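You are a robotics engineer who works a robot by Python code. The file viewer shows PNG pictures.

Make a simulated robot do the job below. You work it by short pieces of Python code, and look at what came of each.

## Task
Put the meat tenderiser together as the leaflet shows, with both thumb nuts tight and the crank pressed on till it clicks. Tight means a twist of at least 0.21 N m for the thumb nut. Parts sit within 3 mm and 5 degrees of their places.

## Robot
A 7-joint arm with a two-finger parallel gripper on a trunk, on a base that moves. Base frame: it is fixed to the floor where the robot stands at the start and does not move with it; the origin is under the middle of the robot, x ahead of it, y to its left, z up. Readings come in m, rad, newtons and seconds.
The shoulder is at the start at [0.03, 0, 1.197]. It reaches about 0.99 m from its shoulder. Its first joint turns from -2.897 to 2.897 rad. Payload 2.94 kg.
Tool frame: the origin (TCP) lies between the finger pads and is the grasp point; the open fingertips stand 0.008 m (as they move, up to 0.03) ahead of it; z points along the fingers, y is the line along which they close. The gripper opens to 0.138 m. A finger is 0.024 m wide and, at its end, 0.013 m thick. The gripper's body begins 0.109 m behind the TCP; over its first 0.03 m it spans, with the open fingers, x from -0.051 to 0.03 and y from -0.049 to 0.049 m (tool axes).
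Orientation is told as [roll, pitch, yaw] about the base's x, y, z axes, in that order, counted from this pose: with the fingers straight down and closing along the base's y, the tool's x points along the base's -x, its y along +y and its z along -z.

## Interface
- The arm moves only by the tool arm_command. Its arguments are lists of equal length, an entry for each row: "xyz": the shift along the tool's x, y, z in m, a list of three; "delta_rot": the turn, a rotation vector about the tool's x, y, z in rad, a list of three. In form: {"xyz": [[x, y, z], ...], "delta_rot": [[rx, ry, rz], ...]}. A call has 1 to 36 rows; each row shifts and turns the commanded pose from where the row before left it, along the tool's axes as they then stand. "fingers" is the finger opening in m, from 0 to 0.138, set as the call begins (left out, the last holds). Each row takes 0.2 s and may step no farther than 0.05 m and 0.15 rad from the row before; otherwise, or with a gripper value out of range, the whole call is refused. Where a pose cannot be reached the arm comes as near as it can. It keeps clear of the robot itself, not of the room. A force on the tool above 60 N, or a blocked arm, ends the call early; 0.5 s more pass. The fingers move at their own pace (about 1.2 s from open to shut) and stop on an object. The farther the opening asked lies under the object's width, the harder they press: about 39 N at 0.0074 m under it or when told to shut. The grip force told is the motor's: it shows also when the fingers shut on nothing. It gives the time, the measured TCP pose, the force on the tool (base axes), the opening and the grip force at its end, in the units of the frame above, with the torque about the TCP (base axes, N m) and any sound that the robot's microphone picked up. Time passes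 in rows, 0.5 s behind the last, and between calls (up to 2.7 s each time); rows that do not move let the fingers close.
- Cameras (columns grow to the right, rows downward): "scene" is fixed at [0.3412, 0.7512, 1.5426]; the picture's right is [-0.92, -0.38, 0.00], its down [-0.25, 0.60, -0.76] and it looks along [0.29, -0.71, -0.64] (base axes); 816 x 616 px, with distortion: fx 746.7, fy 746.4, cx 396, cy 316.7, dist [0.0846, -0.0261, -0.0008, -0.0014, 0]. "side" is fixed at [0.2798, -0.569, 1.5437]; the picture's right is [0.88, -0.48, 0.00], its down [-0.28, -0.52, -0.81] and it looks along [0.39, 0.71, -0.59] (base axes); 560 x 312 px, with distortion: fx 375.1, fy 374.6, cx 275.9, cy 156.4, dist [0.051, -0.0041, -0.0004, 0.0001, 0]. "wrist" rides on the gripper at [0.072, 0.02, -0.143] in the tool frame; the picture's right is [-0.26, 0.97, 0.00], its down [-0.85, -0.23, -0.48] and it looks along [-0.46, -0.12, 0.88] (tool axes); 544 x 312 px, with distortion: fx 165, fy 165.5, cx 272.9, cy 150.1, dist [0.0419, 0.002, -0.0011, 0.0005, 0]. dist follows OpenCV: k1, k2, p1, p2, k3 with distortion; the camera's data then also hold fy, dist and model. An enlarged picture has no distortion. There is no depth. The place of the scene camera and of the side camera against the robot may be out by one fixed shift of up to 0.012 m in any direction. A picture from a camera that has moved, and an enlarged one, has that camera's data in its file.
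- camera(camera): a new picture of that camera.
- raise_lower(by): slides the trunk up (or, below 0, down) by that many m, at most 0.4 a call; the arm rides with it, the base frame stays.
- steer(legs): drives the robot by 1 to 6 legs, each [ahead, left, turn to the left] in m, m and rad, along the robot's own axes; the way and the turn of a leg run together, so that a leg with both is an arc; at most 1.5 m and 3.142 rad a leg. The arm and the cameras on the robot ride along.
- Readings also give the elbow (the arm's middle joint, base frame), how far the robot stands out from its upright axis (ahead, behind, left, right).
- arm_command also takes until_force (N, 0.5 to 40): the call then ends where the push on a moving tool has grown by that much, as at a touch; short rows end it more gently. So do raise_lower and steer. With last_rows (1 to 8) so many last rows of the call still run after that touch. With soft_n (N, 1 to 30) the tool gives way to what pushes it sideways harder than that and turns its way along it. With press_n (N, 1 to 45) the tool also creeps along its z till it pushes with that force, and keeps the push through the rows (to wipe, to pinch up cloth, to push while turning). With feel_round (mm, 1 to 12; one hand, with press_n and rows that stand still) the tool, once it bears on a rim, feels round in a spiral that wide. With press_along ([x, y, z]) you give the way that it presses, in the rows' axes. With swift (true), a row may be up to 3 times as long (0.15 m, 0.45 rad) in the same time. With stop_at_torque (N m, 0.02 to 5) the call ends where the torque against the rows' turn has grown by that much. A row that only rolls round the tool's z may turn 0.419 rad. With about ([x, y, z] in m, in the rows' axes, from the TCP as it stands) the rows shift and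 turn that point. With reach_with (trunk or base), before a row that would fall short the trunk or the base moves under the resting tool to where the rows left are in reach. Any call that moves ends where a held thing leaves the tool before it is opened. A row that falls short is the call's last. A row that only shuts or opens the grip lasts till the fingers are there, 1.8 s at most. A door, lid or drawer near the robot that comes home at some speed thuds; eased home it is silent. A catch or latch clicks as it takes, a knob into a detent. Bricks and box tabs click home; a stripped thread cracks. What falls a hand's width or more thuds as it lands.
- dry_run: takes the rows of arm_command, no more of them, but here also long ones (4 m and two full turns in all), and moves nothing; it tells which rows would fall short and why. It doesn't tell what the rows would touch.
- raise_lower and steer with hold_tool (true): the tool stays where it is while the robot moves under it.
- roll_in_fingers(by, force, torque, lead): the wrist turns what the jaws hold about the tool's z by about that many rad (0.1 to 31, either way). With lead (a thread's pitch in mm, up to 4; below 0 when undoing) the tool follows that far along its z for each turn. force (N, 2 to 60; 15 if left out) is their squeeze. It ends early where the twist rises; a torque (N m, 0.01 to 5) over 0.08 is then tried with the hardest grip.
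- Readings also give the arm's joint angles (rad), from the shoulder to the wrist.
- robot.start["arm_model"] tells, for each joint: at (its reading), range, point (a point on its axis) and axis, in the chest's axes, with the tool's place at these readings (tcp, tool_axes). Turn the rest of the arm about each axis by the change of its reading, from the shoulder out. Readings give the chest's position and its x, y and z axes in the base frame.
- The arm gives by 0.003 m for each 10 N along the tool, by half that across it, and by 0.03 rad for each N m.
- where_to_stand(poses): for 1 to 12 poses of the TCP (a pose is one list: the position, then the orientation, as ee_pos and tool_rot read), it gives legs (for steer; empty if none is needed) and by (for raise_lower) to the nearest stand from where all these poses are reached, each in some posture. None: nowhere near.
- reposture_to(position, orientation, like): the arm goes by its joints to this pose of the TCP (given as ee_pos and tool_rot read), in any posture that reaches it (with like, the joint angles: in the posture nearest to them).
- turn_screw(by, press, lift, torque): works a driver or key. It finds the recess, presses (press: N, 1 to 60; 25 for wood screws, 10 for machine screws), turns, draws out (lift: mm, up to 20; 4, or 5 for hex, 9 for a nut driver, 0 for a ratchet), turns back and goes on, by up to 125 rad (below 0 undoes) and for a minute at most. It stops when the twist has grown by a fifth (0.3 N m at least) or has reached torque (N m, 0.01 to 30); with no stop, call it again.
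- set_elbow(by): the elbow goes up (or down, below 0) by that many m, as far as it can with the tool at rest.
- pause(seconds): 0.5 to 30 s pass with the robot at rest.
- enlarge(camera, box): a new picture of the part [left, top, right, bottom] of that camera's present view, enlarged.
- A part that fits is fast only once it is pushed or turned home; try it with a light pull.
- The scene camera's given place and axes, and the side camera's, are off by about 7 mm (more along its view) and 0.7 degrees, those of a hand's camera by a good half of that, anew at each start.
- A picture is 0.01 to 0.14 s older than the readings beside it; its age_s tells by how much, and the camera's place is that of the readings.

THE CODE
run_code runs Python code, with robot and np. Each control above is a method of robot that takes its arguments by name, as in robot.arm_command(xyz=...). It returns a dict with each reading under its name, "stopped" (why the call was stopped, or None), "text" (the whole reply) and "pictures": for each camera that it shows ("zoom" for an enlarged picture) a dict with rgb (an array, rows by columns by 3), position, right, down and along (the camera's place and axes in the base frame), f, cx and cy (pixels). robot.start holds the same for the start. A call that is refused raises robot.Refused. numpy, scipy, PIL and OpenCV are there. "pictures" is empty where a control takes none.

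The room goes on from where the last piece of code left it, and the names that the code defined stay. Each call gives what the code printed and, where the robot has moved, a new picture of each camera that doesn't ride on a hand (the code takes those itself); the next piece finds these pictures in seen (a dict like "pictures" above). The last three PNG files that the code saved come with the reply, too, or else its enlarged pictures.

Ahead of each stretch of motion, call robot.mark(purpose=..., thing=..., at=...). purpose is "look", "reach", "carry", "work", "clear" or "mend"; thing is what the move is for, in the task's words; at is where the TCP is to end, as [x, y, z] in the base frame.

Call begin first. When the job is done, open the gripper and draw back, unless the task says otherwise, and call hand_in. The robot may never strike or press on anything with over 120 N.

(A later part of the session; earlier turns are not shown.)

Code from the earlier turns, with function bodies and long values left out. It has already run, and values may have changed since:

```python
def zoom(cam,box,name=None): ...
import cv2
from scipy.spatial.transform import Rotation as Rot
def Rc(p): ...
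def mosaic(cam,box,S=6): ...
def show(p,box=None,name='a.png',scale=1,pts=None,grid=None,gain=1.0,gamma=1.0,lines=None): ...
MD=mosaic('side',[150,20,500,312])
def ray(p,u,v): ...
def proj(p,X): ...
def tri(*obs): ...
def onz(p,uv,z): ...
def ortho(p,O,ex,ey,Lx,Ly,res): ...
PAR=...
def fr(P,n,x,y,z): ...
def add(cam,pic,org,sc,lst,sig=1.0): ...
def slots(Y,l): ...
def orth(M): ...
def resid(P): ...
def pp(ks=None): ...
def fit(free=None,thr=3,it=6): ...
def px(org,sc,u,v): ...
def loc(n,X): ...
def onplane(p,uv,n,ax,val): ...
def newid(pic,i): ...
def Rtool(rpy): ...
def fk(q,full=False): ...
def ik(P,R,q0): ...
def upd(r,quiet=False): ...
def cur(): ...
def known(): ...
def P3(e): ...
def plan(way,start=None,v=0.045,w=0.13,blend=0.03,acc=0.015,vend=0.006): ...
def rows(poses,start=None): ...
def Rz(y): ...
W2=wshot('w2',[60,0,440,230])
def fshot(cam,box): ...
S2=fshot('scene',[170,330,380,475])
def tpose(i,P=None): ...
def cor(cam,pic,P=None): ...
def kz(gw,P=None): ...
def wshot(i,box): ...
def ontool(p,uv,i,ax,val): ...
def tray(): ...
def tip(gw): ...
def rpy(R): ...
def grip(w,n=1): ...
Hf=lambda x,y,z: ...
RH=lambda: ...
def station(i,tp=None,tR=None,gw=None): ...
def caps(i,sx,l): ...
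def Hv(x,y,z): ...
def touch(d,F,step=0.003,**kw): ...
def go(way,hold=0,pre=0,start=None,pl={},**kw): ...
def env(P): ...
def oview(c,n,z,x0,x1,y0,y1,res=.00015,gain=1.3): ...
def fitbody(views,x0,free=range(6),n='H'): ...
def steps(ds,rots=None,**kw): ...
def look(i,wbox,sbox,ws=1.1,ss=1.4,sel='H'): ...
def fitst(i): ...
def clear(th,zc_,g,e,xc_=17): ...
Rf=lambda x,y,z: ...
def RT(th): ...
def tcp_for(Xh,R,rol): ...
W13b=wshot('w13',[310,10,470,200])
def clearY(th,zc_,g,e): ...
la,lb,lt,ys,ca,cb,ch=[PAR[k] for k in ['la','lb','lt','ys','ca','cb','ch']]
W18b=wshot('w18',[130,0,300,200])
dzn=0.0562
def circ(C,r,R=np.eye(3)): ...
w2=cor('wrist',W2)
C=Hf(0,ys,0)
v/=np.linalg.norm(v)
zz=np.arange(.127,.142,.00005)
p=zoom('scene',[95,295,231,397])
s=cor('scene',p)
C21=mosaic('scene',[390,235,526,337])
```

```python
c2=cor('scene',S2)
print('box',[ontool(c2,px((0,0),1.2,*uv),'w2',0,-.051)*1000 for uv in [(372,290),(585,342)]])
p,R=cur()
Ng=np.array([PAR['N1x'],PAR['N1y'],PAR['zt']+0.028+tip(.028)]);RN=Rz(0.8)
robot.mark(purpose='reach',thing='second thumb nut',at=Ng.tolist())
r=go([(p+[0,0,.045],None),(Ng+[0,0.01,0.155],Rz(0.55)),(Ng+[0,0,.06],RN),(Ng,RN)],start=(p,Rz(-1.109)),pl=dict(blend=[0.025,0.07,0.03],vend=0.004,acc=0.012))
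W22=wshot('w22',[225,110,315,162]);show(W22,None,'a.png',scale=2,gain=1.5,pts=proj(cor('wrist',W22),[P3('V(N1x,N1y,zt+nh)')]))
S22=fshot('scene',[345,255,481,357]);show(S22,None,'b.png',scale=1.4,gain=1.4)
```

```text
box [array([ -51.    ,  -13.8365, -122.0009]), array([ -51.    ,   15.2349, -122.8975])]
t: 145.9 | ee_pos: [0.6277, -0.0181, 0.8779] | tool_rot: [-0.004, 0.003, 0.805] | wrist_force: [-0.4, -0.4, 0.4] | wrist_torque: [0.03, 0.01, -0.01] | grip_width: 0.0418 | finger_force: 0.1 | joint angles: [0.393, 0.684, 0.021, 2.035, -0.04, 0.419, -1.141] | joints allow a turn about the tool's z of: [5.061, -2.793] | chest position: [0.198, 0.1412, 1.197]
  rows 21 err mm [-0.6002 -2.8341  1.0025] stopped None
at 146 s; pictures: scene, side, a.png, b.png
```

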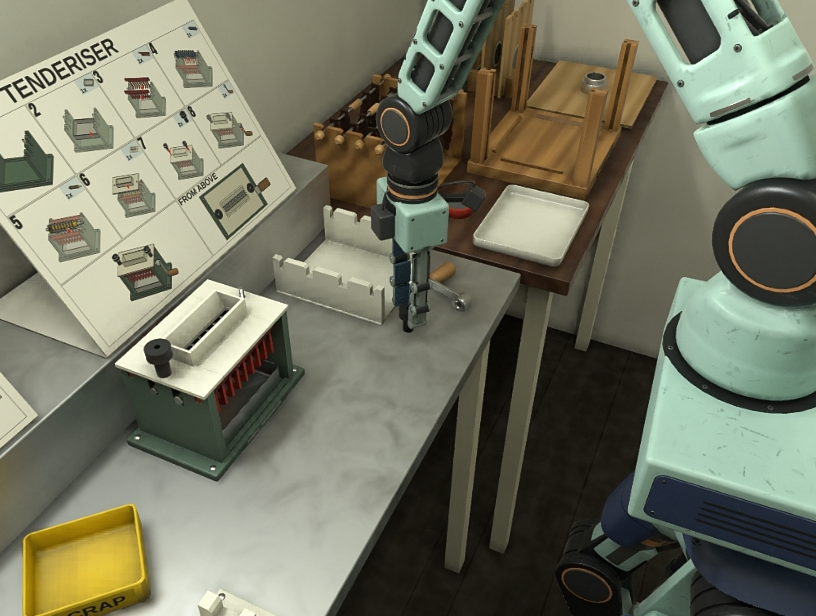

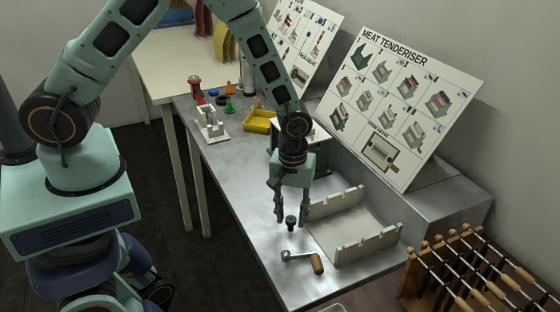

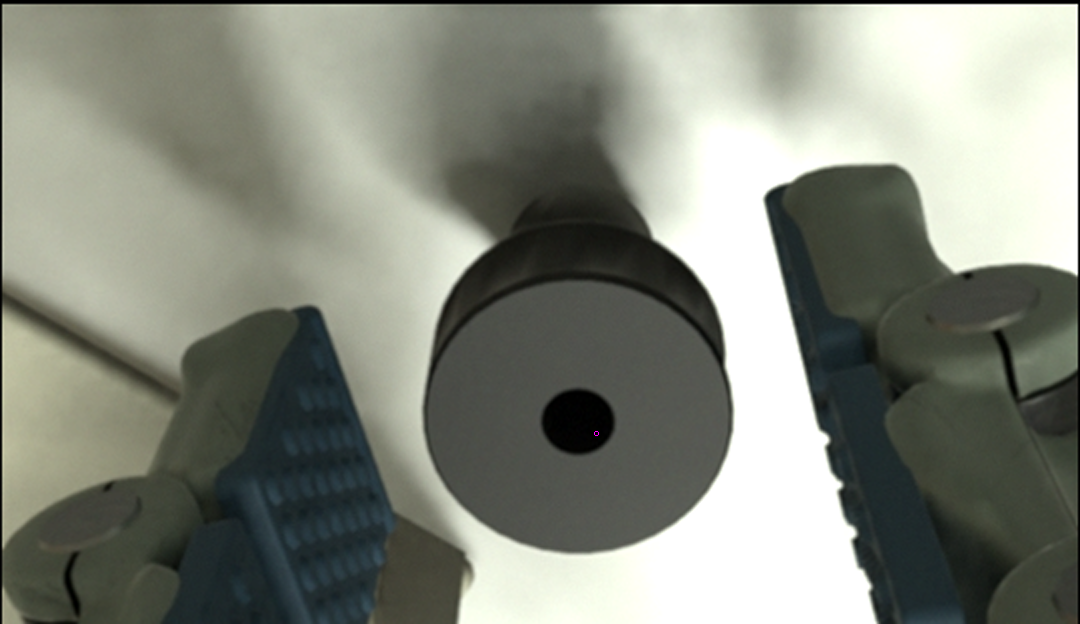

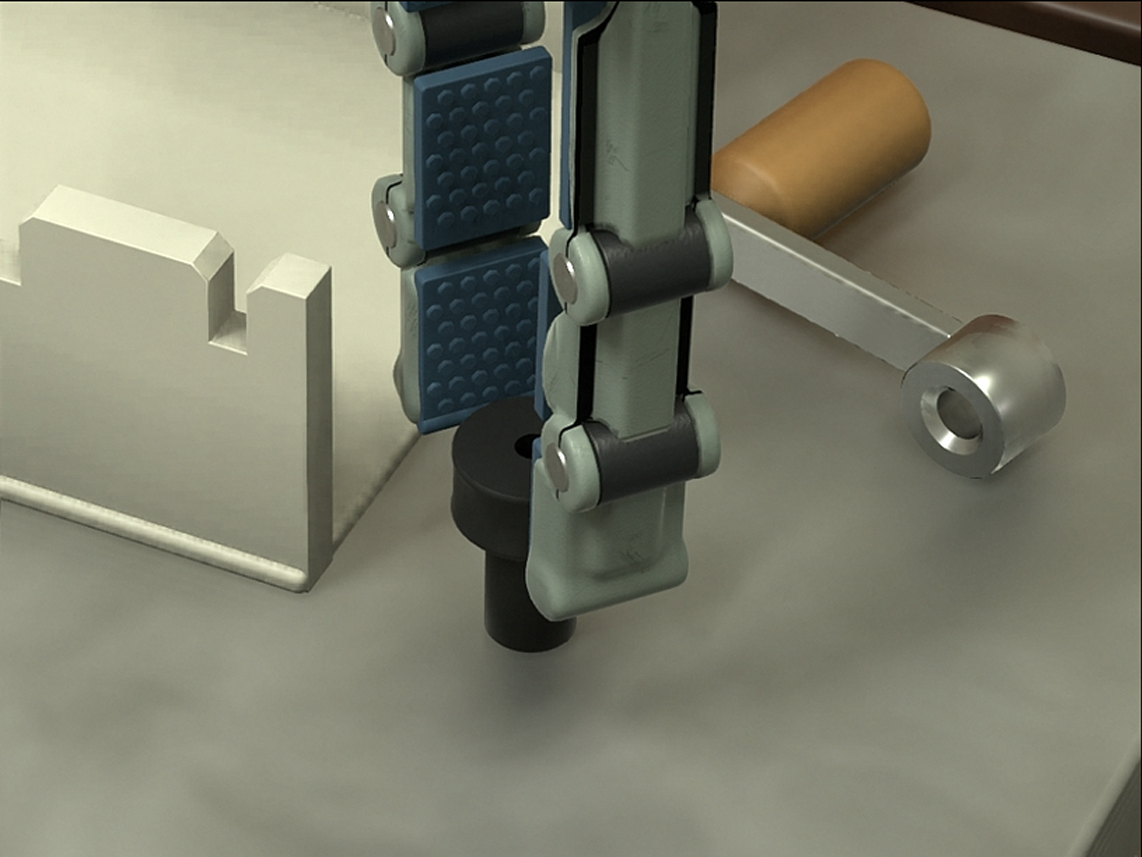

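```python
r=steps([[0,.0007,-.0008],[0,0,0],[0,0,0]],fingers=0.019)
p,R=cur()
robot.mark(purpose='carry',thing='second thumb nut',at=Hf(0,-ys,PAR['zs']+dzn).tolist())
if 0.025<r['grip_width']<0.031:
    r=go([(p+[0,0,.175],Rz(0.95)),(Hf(0,-ys,dzn+.175),RH()),(Hf(0,-ys,dzn+.151),RH())],start=(p+[0,.001,0],Rz(0.803)),pl=dict(blend=[0.1,0.02],v=0.045,acc=0.012,vend=.004))
    W23,S23=look('w23',[200,90,340,190],[175,215,311,317])
    D23=fshot('side',[265,100,358,152]);show(D23,None,'c.png',scale=2,gain=1.4)
    print(loc('H',cur()[0])*1000)
```

```text
t: 146.9 | ee_pos: [0.6277, -0.0182, 0.8774] | tool_rot: [-0.004, 0.001, 0.805] | wrist_force: [-0.2, 0.8, 0.1] | mean force: [-0.1, -0.03, 0.13] | wrist_torque: [0.03, -0.04, 0.0] | grip_width: 0.028 | finger_force: 31.7 | joint angles: [0.393, 0.686, 0.021, 2.037, -0.04, 0.415, -1.141] | joints allow a turn about the tool's z of: [5.061, -2.793] | chest position: [0.198, 0.1413, 1.197]
  moved [ 0.  -0.1 -0.5] H [-153.3173 -246.6301   56.8889] stopped None
t: 150.0 | ee_pos: [0.7904, 0.1472, 1.0264] | tool_rot: [-0.001, 0.006, 1.515] | wrist_force: [0.1, -0.2, -1.3] | wrist_torque: [0.01, 0.02, -0.02] | grip_width: 0.028 | finger_force: 31.6 | joint angles: [0.154, 0.679, 0.25, 1.473, -0.19, 1.011, -1.372] | joints allow a turn about the tool's z of: [5.061, -2.094] | chest position: [0.198, 0.1413, 1.197]
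  rows 13 err mm [ 0.0905  2.5097 -1.3111] stopped None
[ -0.049  -72.4542 205.8889]
at 150 s; pictures: scene, side, a.png, b.png, c.png
```

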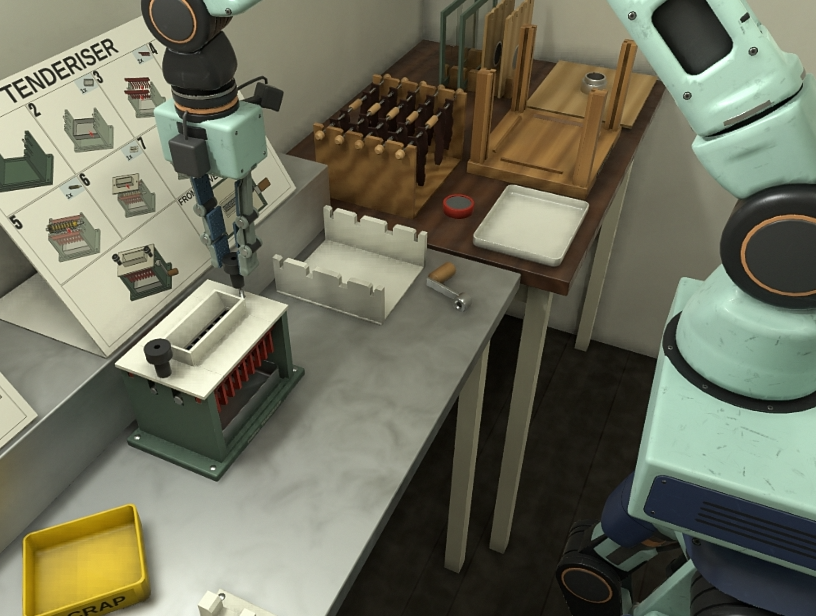

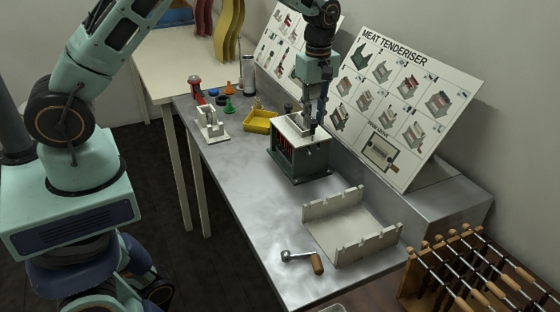

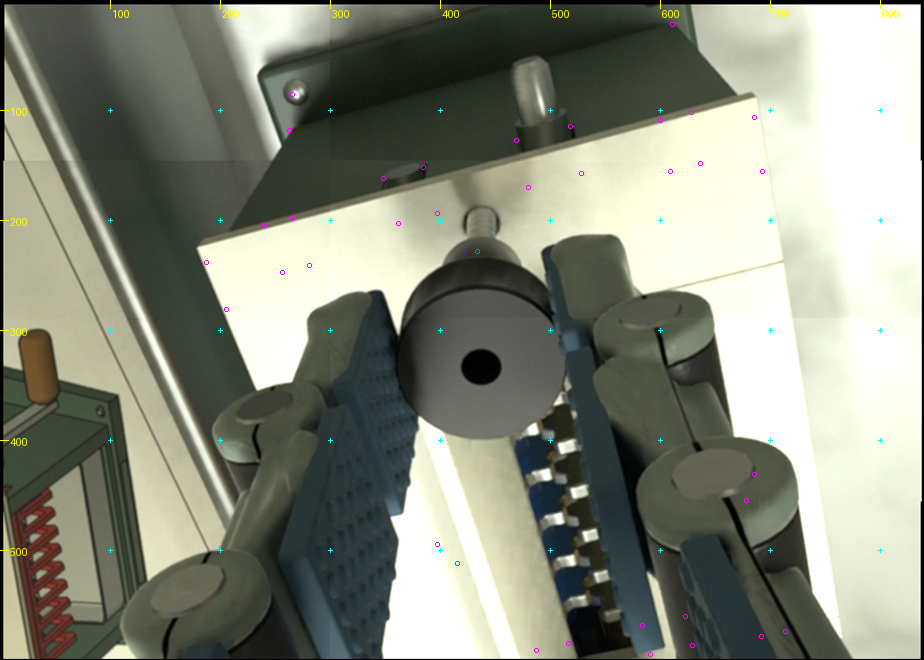

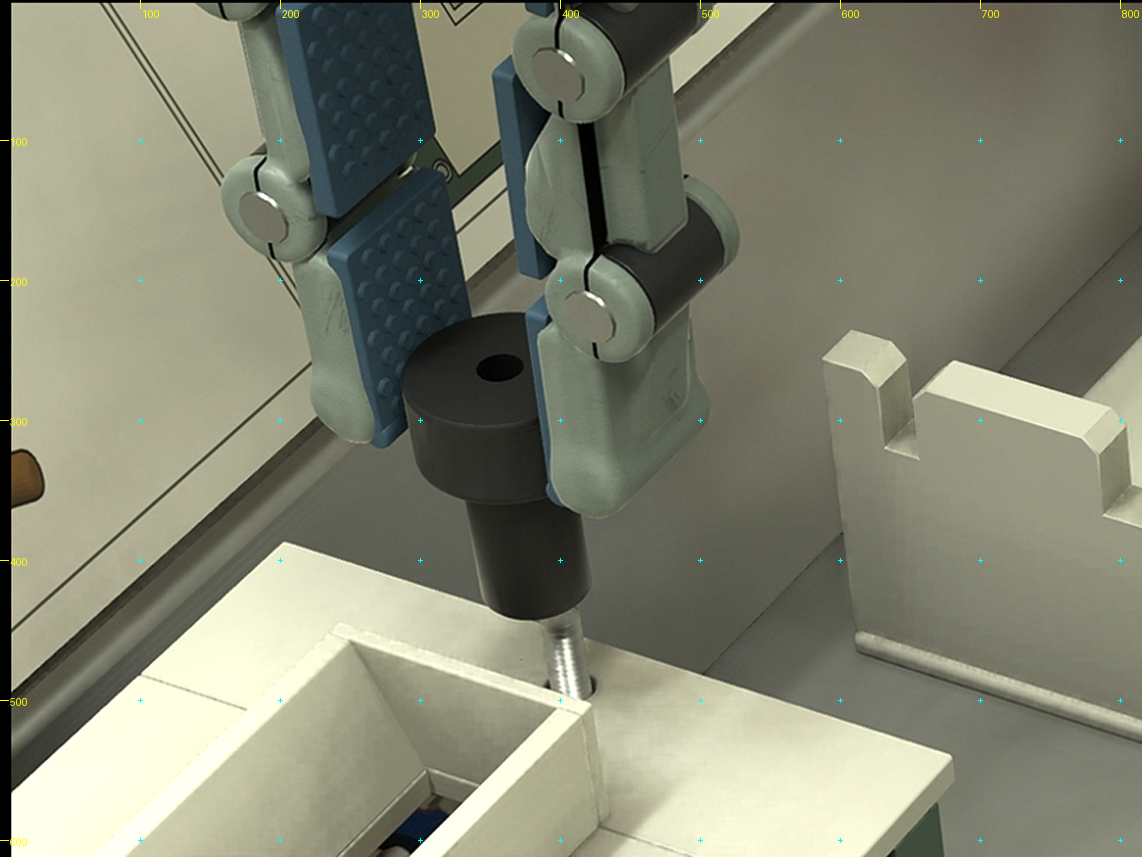

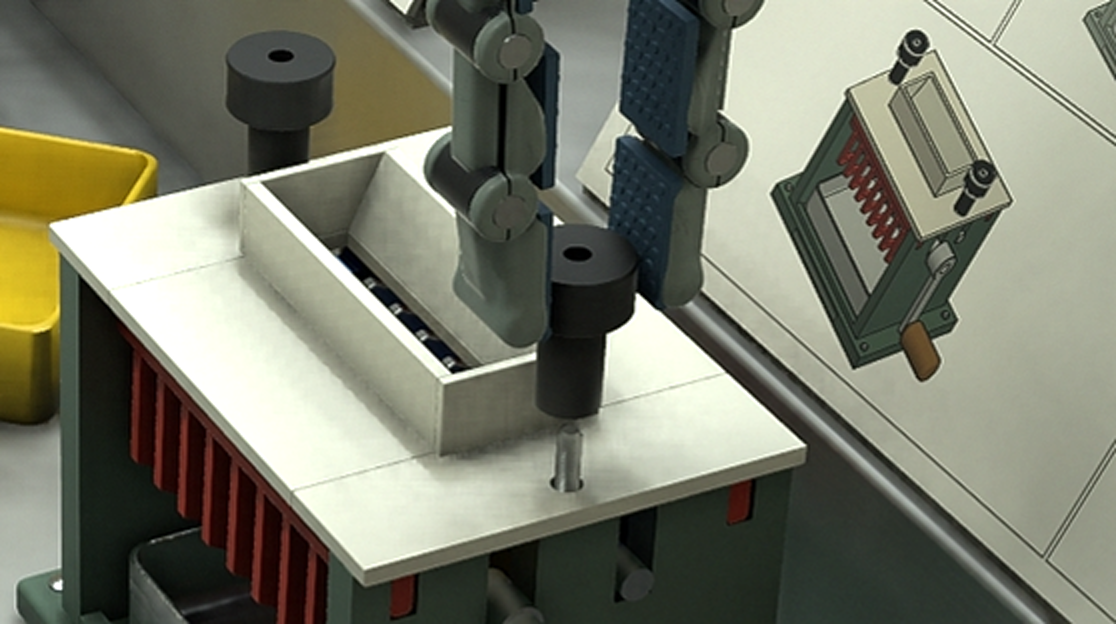

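```python
add('scene',S23,(0,0),1.4,caps('w23',-1,[None,(263,217),(558,73),(590,317)]),2)
add('side',D23,(0,0),2,caps('w23',1,[None,(722,159),(514,52),(510,212)]),1)
add('wrist',W23,(0,0),1.1,[('H(sx,-sy,sz)',(296,91))])
st=fitst('w23');s=cor('scene',S23);d=cor('side',D23);w=cor('wrist',W23)
X,e=tri((s,px((0,0),1.4,500,368)),(d,px((0,0),2,577,254)),(w,px((0,0),1.1,481,367)));print(loc('H',X)*1000,e,st[1].T@(X-st[0])*1000)
X,e=tri((s,px((0,0),1.4,535,582)),(d,px((0,0),2,569,398)));print(loc('H',X)*1000,e)
print('left nut',onplane(d,px((0,0),2,281,56),'H',1,ys)*1000)
```

```text
rms 0.6395793853380156
tool [  0.8051 -72.6537 207.4543] [-0.0007  0.0038  0.0005]
w23px=0.8±0.2; w23py=-0.2±0.2; w23pz=1.6±0.2
[  0.764  -71.5647 190.2622] [np.float64(7.349888240572058e-05), np.float64(5.671568485318272e-05), np.float64(0.00011074902943555944)] [-1.1551  0.0526 17.1878]
[  1.0397 -71.8389 151.2495] [np.float64(5.6771055543865117e-05), np.float64(5.677105554379105e-05)]
left nut [  0.1935  74.965  169.5599]
at 150 s; pictures: none, as the robot has not moved
```

```python
r=steps([Hv(-.0006,-.0021,-.0015),Hv(-.0003,-.0008,-.003)]+[Hv(0,0,-.002)]*8,until_force=4)
station('w24');S24=fshot('scene',[175,225,311,327]);D24=fshot('side',[265,103,358,155])
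show(S24,None,'b.png',scale=1.4,gain=1.3);show(D24,None,'c.png',scale=2,gain=1.4)
```

```text
t: 152.5 | ee_pos: [0.7906, 0.1431, 1.0116] | tool_rot: [-0.001, 0.006, 1.515] | wrist_force: [0.1, -0.2, 0.9] | wrist_torque: [0.01, -0.04, -0.01] | grip_width: 0.028 | finger_force: 31.6 | joint angles: [0.159, 0.7, 0.244, 1.489, -0.195, 0.976, -1.374] | joints allow a turn about the tool's z of: [5.061, -2.094] | chest position: [0.198, 0.1413, 1.197] | stopped in row 10: the force on the tool changed by as much as was asked; the commanded pose now lies on the row's line, as far along as the tool got
  moved [  0.2  -4.1 -14.8] H [  0.3783 -76.5367 191.0889] stopped stopped in row 10: the force on the tool changed by as much as was asked; the commanded pose now lies on the row's line, as far along as the tool got
at 153 s; pictures: scene, side, b.png, c.png
```

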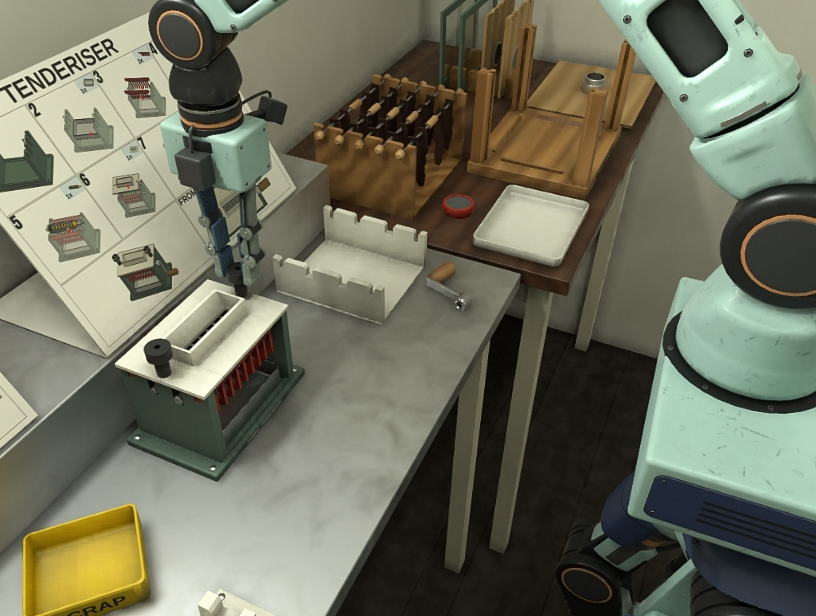

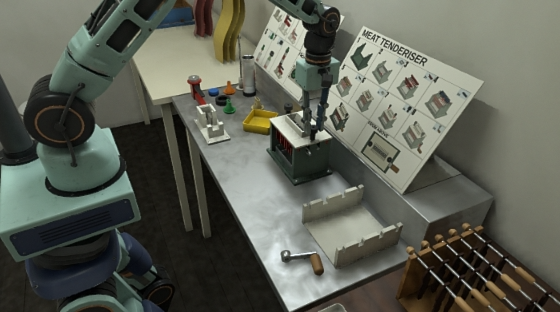

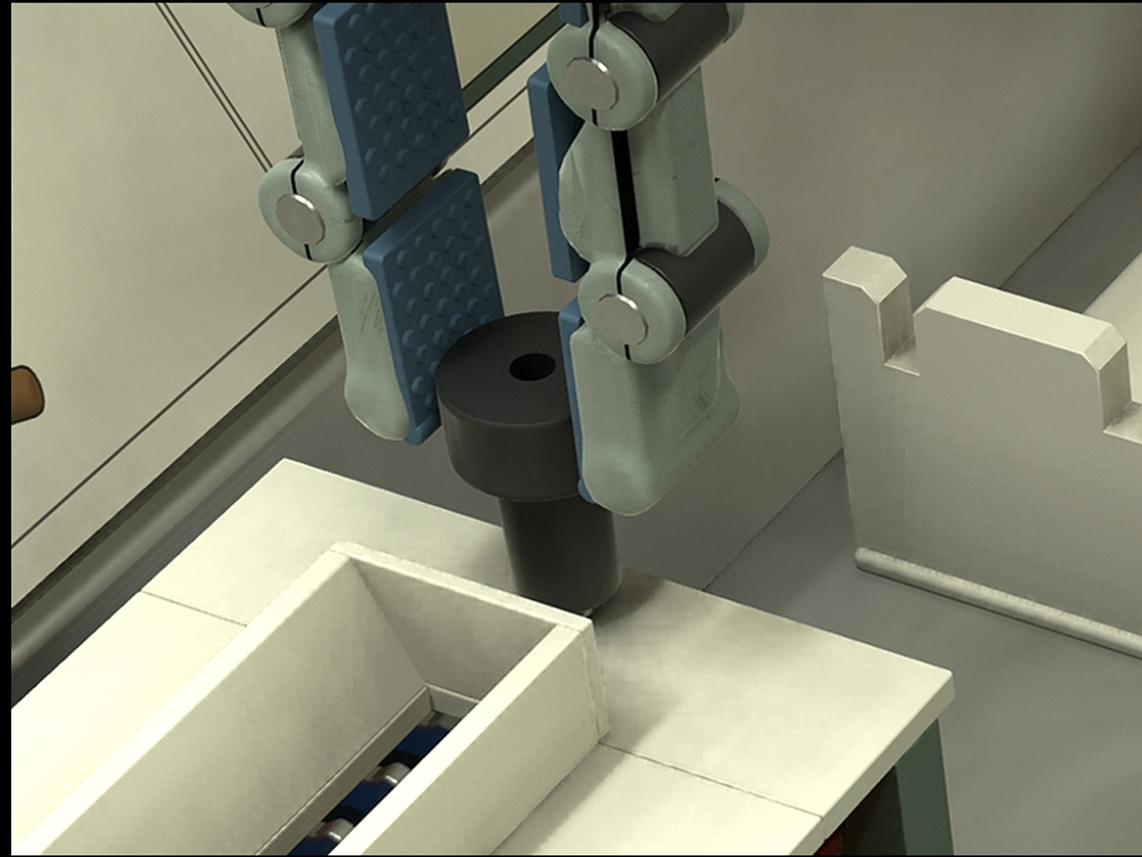

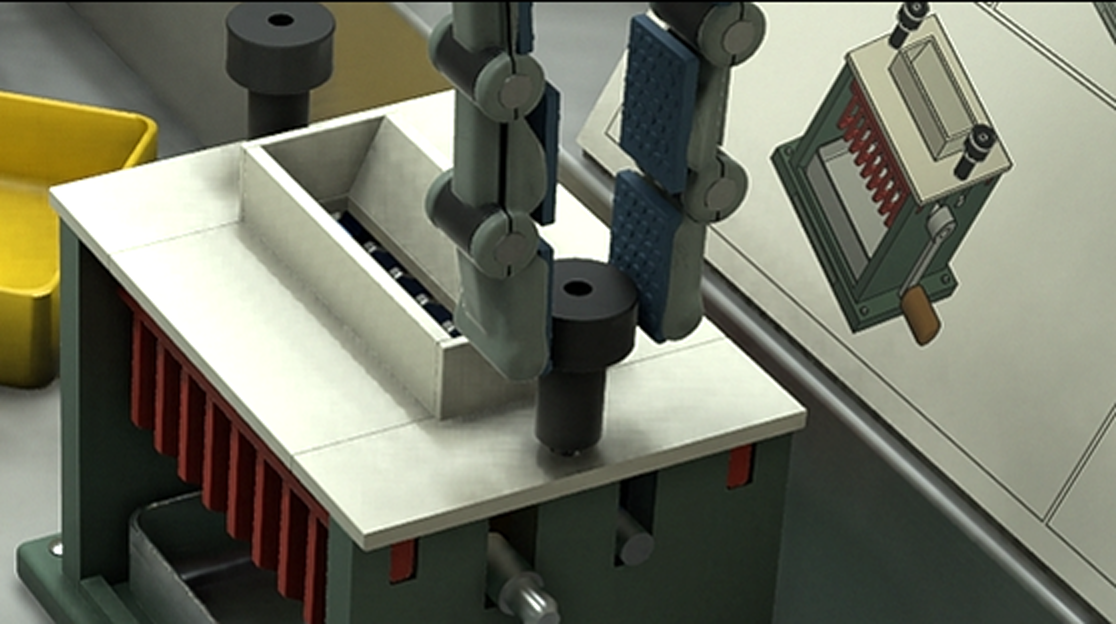

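```python
robot.mark(purpose='work',thing='second thumb nut',at=Hf(0,-ys,PAR['h']+PAR['lt']+dzn).tolist())
r=steps([Hv(-.0002,.0008,-.0003)])
r=upd(robot.roll_in_fingers(by=31,lead=1.0,torque=0.32))
print(loc('H',cur()[0])*1000)
S25=fshot('scene',[175,225,311,327]);D25=fshot('side',[265,103,358,185])
show(S25,None,'b.png',scale=1.4,gain=1.3);show(D25,None,'c.png',scale=2,gain=1.6)
```

```text
t: 152.8 | ee_pos: [0.7906, 0.1432, 1.0116] | tool_rot: [-0.001, 0.005, 1.515] | wrist_force: [0.0, -2.5, 0.5] | wrist_torque: [0.02, -0.02, 0.05] | grip_width: 0.028 | finger_force: 31.1 | joint angles: [0.157, 0.7, 0.244, 1.491, -0.195, 0.974, -1.372] | joints allow a turn about the tool's z of: [5.061, -2.094] | chest position: [0.198, 0.1412, 1.197]
  moved [0.  0.1 0. ] H [  0.3727 -76.4369 191.0889] stopped None
t: 207.3 | ee_pos: [0.7908, 0.1437, 1.0074] | tool_rot: [-0.015, -0.007, -1.028] | wrist_force: [0.6, -0.7, 0.0] | mean force: [0.16, 0.07, 0.14] | wrist_torque: [0.0, -0.02, 0.0] | grip_width: 0.0421 | finger_force: 0.0 | joint angles: [-0.164, 0.714, -0.229, 1.477, 0.162, 0.979, 0.929] | chest position: [0.198, 0.1413, 1.197] | fingers rolled: 25.168 | strokes: 10 | stopped: the twist at the wrist rose to the torque asked for
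[  0.5447 -75.9266 186.8889]
at 207 s; pictures: scene, side, b.png, c.png
```

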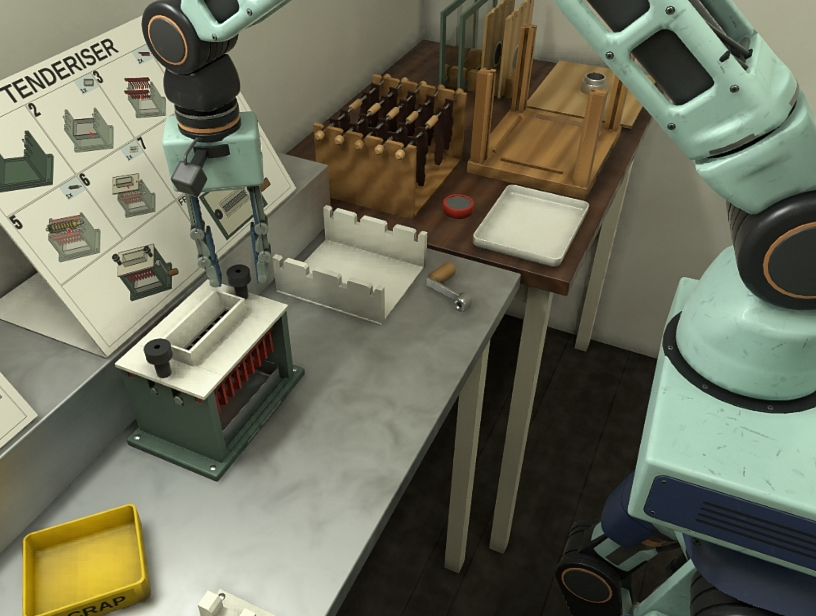

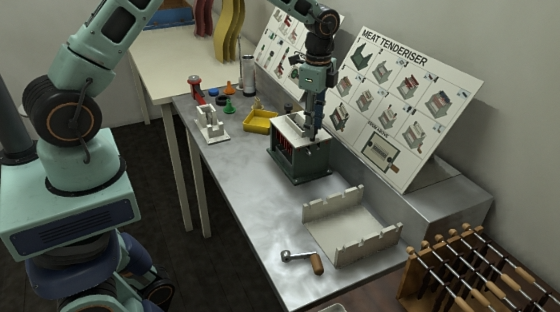

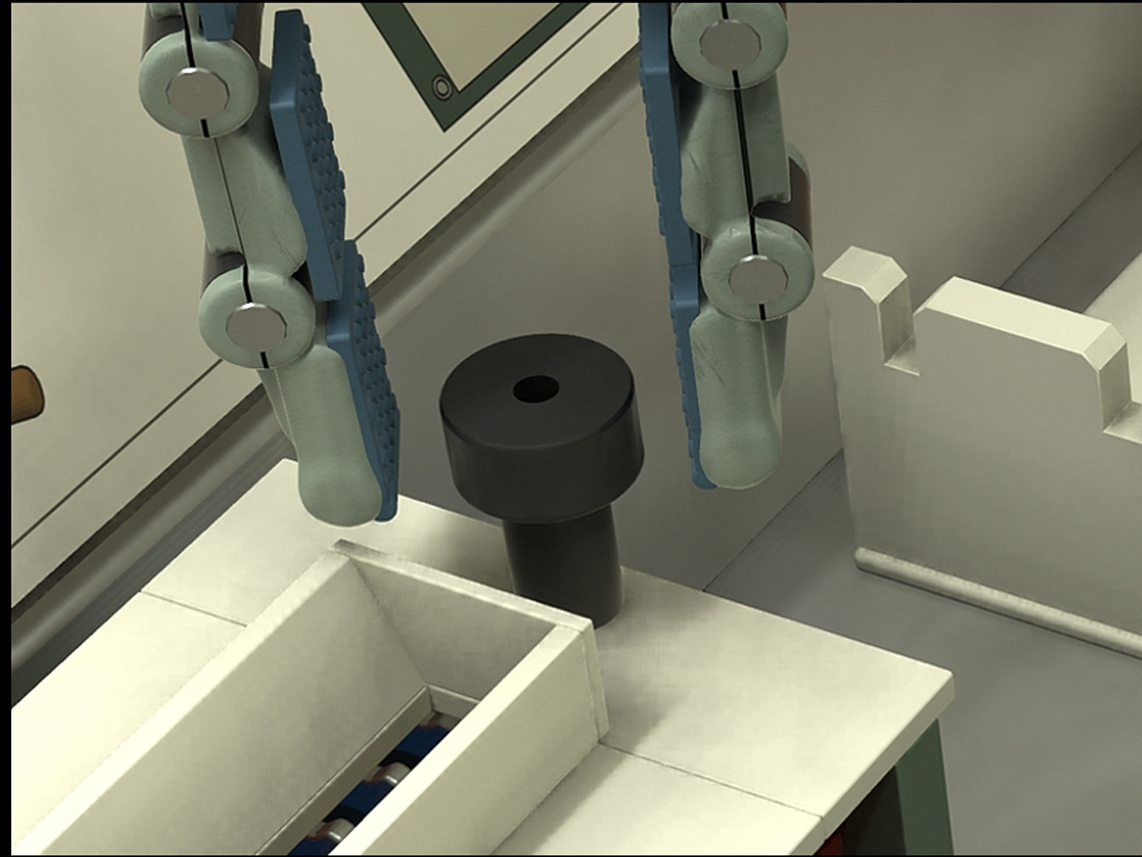

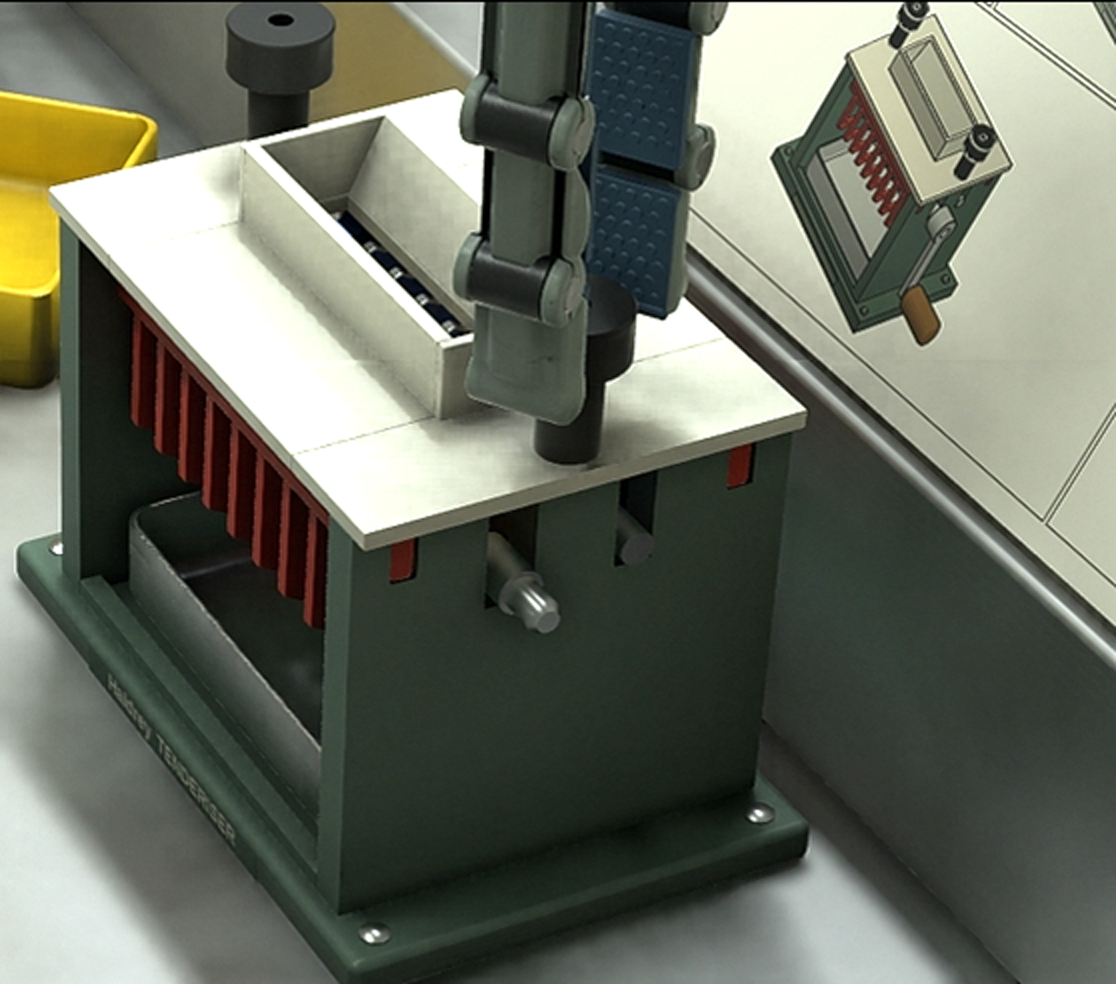

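```python
print('right nut',onplane(cor('scene',S25),px((0,0),1.4,536,389),'H',1,-ys)*1000)
print('stub tip',onplane(cor('side',D25),px((0,0),2,547,621),'H',2,.0994)*1000)
hubf=onz(cor('scene',C21),px((200,120),3.5,733,1049),PAR['zt']+.012);print('hub face',hubf)
hubo=onz(cor('side',MD),px((680,1150),3,418,853),PAR['zt']+.012);print('hub outer',hubo,np.linalg.norm(hubo-hubf))
w=cor('wrist',W18b)
a1=onz(w,px((0,0),1.1,330,590),PAR['zt']+.019);a2=onz(w,px((0,0),1.1,725,600),PAR['zt']+.019);psi=np.arctan2(*(a1-a2)[[1,0]]);print(psi)
PAR.update(Kx=hubf[0],Ky=hubf[1],Kt=psi)
oview(w,'K',.012,-.02,.085,-.075,.01,res=.0001,gain=1.5).save('a.png')
oview(cor('wrist',W13b),'K',.012,-.02,.085,-.075,.01,res=.0001,gain=1.3).save('b.png')
print('rack corner in K',[loc('K',Rf(-PAR['ra'],y,0))*1000 for y in (-.081,-.071,0)])
```

```text
right nut [  0.1211 -74.965  169.3975]
stub tip [-16.6309 -98.298   99.4   ]
hub face [ 0.5744 -0.0815  0.8325]
hub outer [ 0.5681 -0.099   0.8325] 0.018628926201449413
-0.34144562251066285
rack corner in K [array([108.2355, -54.8089,   0.    ]), array([105.4081, -45.217 ,   0.    ]), array([85.3333, 22.8859,  0.    ])]
at 207 s; pictures: a.png, b.png
```

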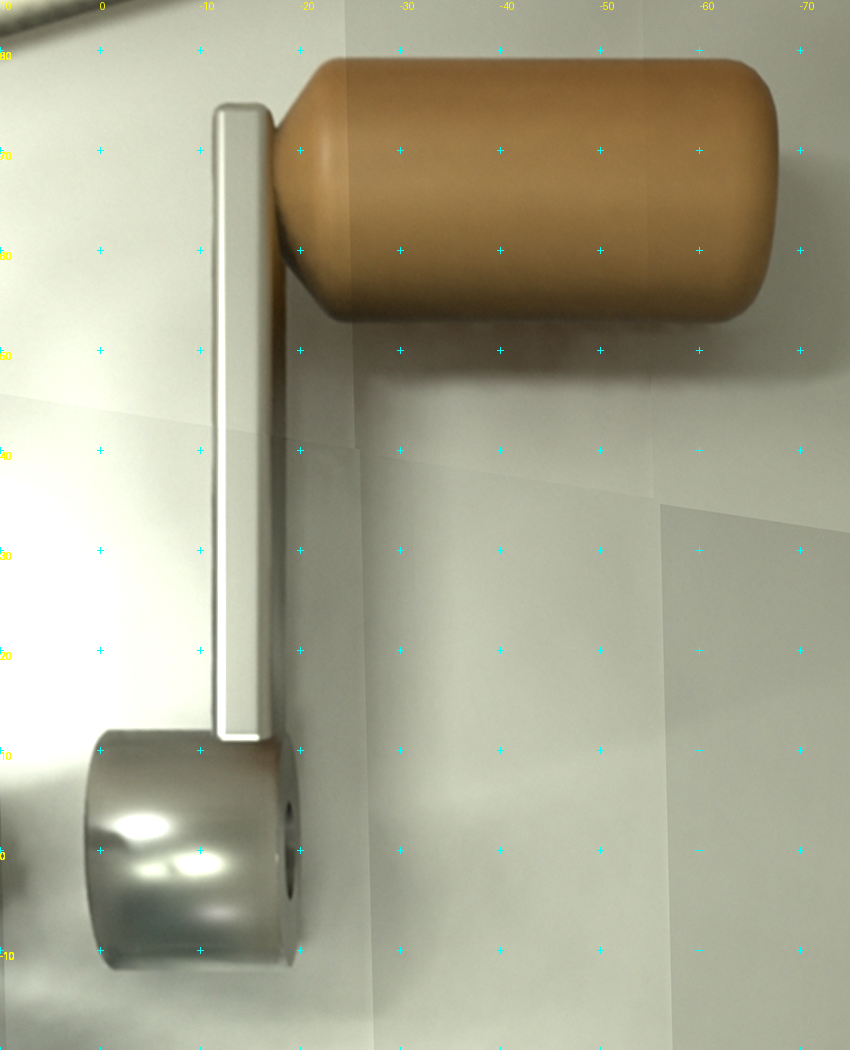

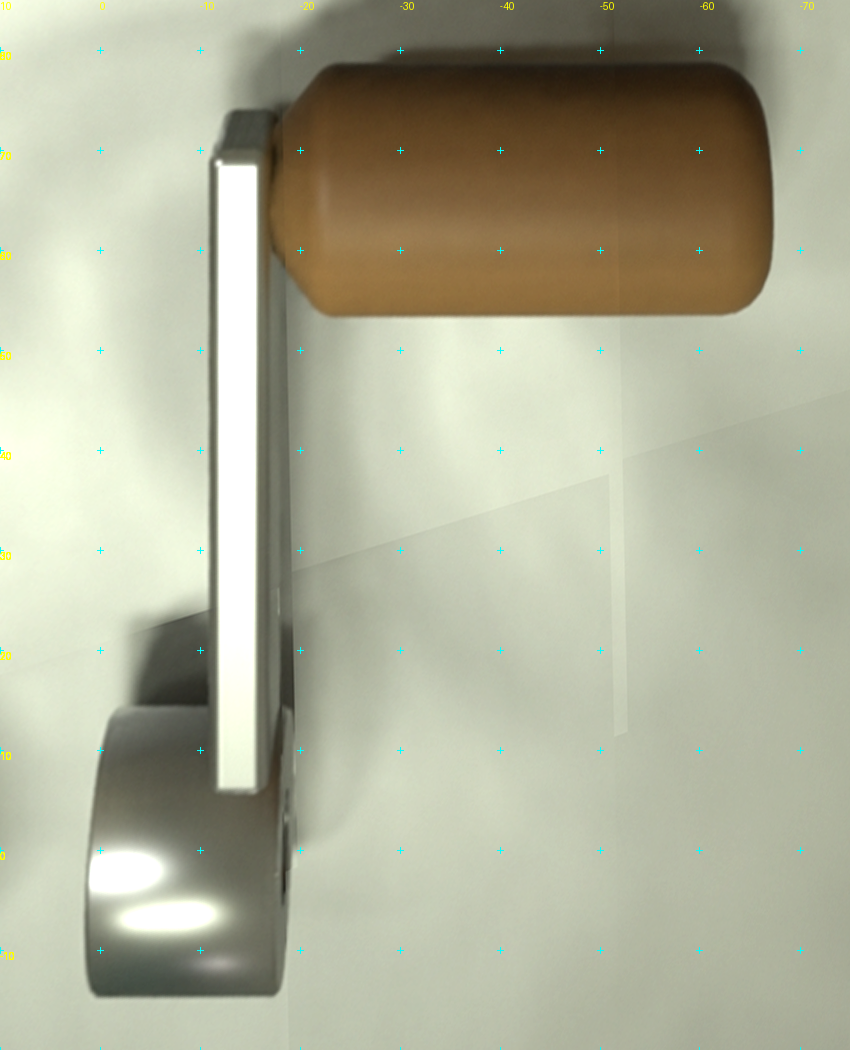

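```python
Kf=lambda x,y,z:fr(PAR,'K',x,y,z)
Kv=lambda x,y,z:Kf(x,y,z)-Kf(0,0,0)
al=np.radians(8)
RK=Rot.from_rotvec(-al*Kv(0,1,0)).as_matrix()@Rz(-np.pi/2+PAR['Kt'])
hz=tip(.024)-.0045
Kg=Kf(.066,-.036,.012)-RK[:,2]*hz
print(Kg,RK[:,2],hz)
robot.mark(purpose='reach',thing='crank',at=Kg.tolist())
p,R=cur()
r=go([(p+[0,0,.04],None),(Kg+[0,0.01,0.175],RK),(Kg-RK[:,2]*.022,RK)],start=(p,Rtool([-.012,-.005,-1.028])),fingers=0.036,pl=dict(blend=[0.02,0.08],vend=0.004,acc=0.012))
W26,S26=look('w26',[180,60,380,200],[380,215,516,317],sel='R')
print(loc('K',cur()[0]+cur()[1][:,2]*hz)*1000,Rot.from_matrix(cur()[1]@RK.T).as_rotvec())
```

```text
[ 0.6215 -0.1364  0.8559] [ 0.1311 -0.0466 -0.9903] 0.02364130052915271
t: 210.7 | ee_pos: [0.6195, -0.1358, 0.878] | tool_rot: [0.135, -0.003, -1.911] | wrist_force: [0.4, 1.0, -0.7] | wrist_torque: [0.01, 0.01, -0.02] | grip_width: 0.0359 | finger_force: 0.1 | joint angles: [0.424, 0.728, -0.257, 1.983, 0.586, 0.368, 0.768] | joints allow a turn about the tool's z of: [2.793, -5.236] | chest position: [0.1978, 0.1409, 1.1982]
  rows 15 err mm [ 0.9022 -0.421   0.2918] stopped None
[ 63.8211 -36.1609  34.0628] [-0.0013  0.0054  0.0012]
at 211 s; pictures: scene, side, a.png, b.png
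```

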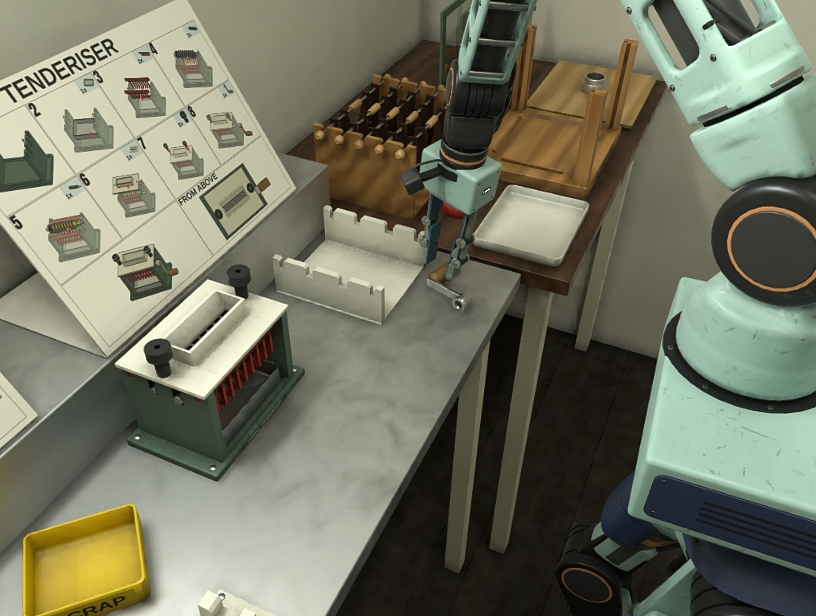

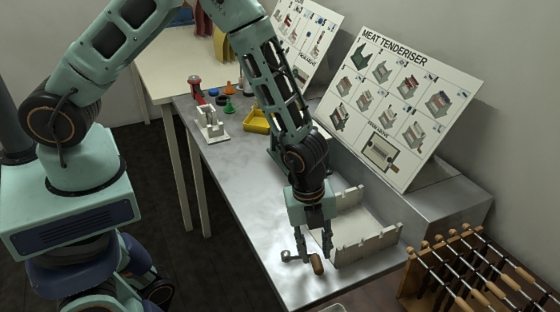

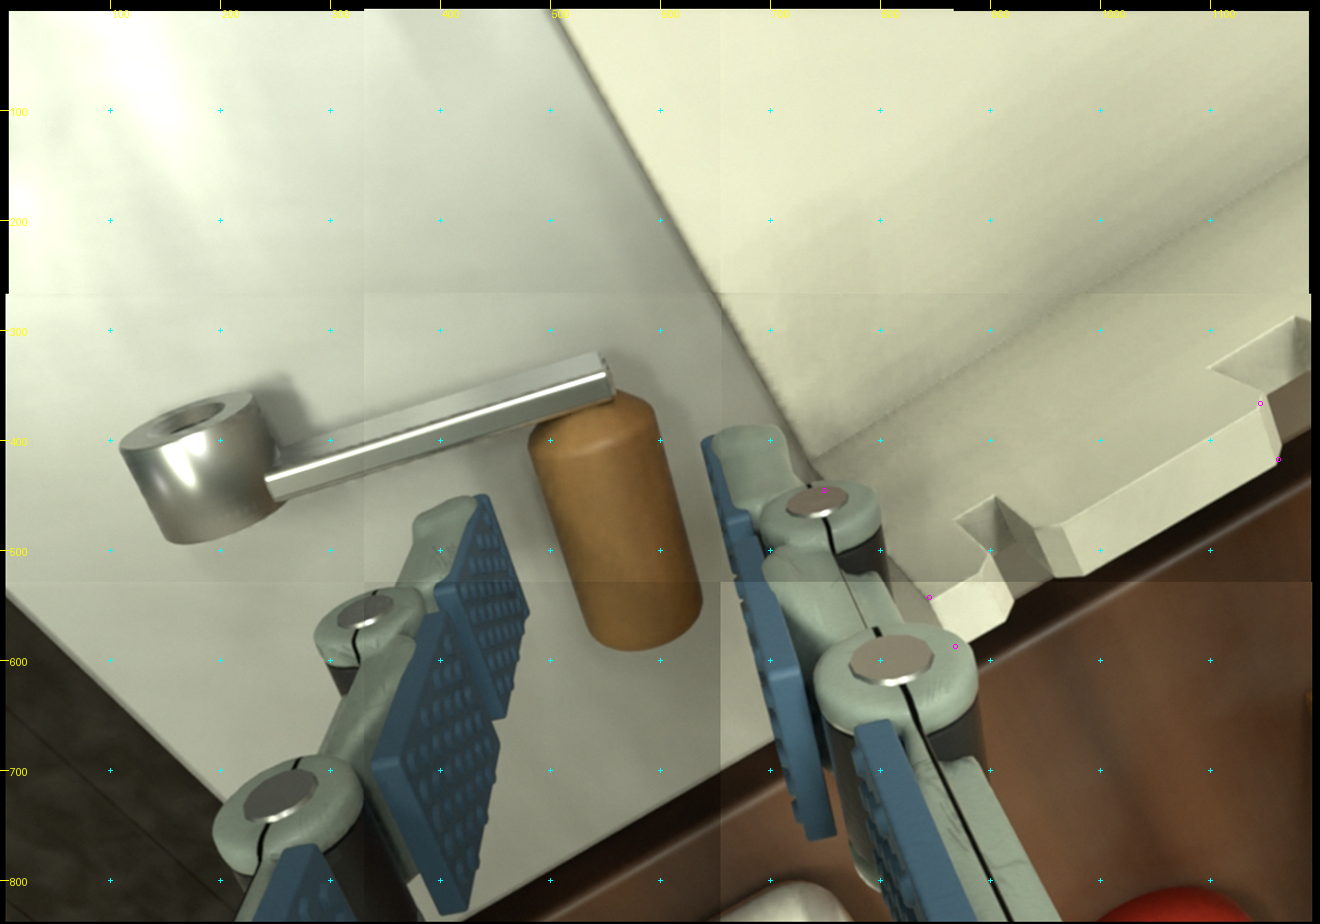

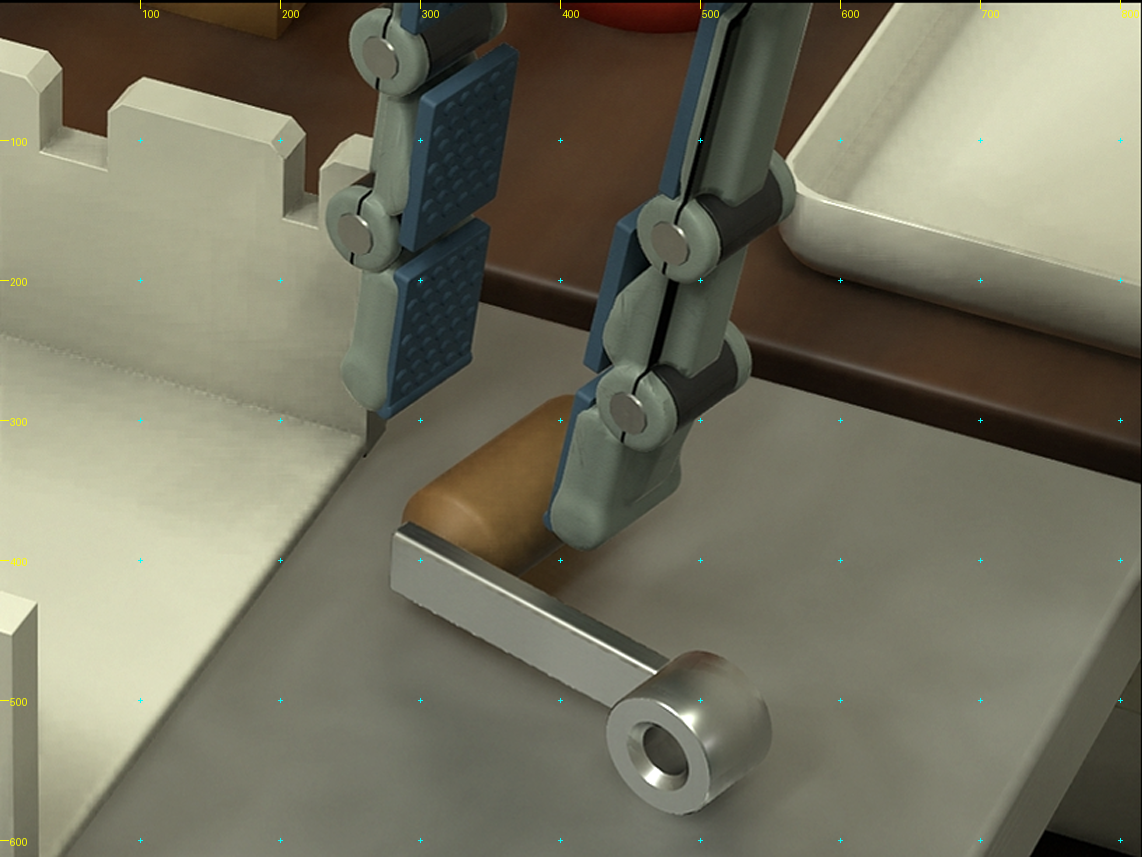

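```python
add('scene',S26,(0,0),1.4,caps('w26',1,[(670,244),(628,413),(380,58),(355,234)]),1.5)
add('wrist',W26,(0,0),1.1,[('R(-ra,-ryi,rh)',(929,600)),('R(-rxb-rwy,-ryi,rh)',(1258,407)),('R(-rxb-rwy,-ryo,rh)',(1277,464)),('V(Kx,Ky,zt+.012)',(186,420))])
st=fitst('w26');print(loc('K',st[0]+st[1][:,2]*hz)*1000)
d=Kg-st[0];print(d)
r=steps([d*.3,d*.35,d*.25,d*.1],fingers=0.032,until_force=6)
if not r['stopped']:
    r=grip(0.0)
print(loc('K',cur()[0]+cur()[1][:,2]*hz)*1000)
W27,S27=look('w27',[180,80,330,180],[380,215,516,317],sel='R')
```

```text
rms 0.6412029241620072
tool [-154.9571 -363.4218   58.1346] [ 0.1374 -0.002  -3.4267]
w26px=0.1±0.1; w26py=1.1±0.2; w26pz=0.6±0.2
[ 63.591  -35.0938  34.7162]
[ 0.0019 -0.0017 -0.0227]
t: 212.2 | ee_pos: [0.6199, -0.1367, 0.8562] | tool_rot: [0.137, -0.003, -1.91] | wrist_force: [-0.5, -0.4, 1.3] | wrist_torque: [0.01, 0.0, 0.02] | grip_width: 0.0319 | finger_force: 0.1 | joint angles: [0.457, 0.78, -0.218, 1.967, 0.607, 0.326, 0.742] | joints allow a turn about the tool's z of: [2.793, -5.236] | chest position: [0.1976, 0.141, 1.1982]
  moved [  0.4  -0.9 -21.8] H [-154.5278 -365.3804   35.6889] stopped None
t: 212.9 | ee_pos: [0.6198, -0.1366, 0.856] | tool_rot: [0.138, -0.004, -1.911] | wrist_force: [-0.4, 0.0, 0.2] | mean force: [0.21, 0.01, -0.08] | wrist_torque: [0.0, 0.02, 0.0] | grip_width: 0.0238 | finger_force: 38.7 | joint angles: [0.456, 0.78, -0.218, 1.967, 0.607, 0.326, 0.744] | joints allow a turn about the tool's z of: [2.793, -5.236] | chest position: [0.1977, 0.141, 1.1982]
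[ 64.4419 -36.8376  12.0726]
at 213 s; pictures: scene, side, a.png, b.png
```

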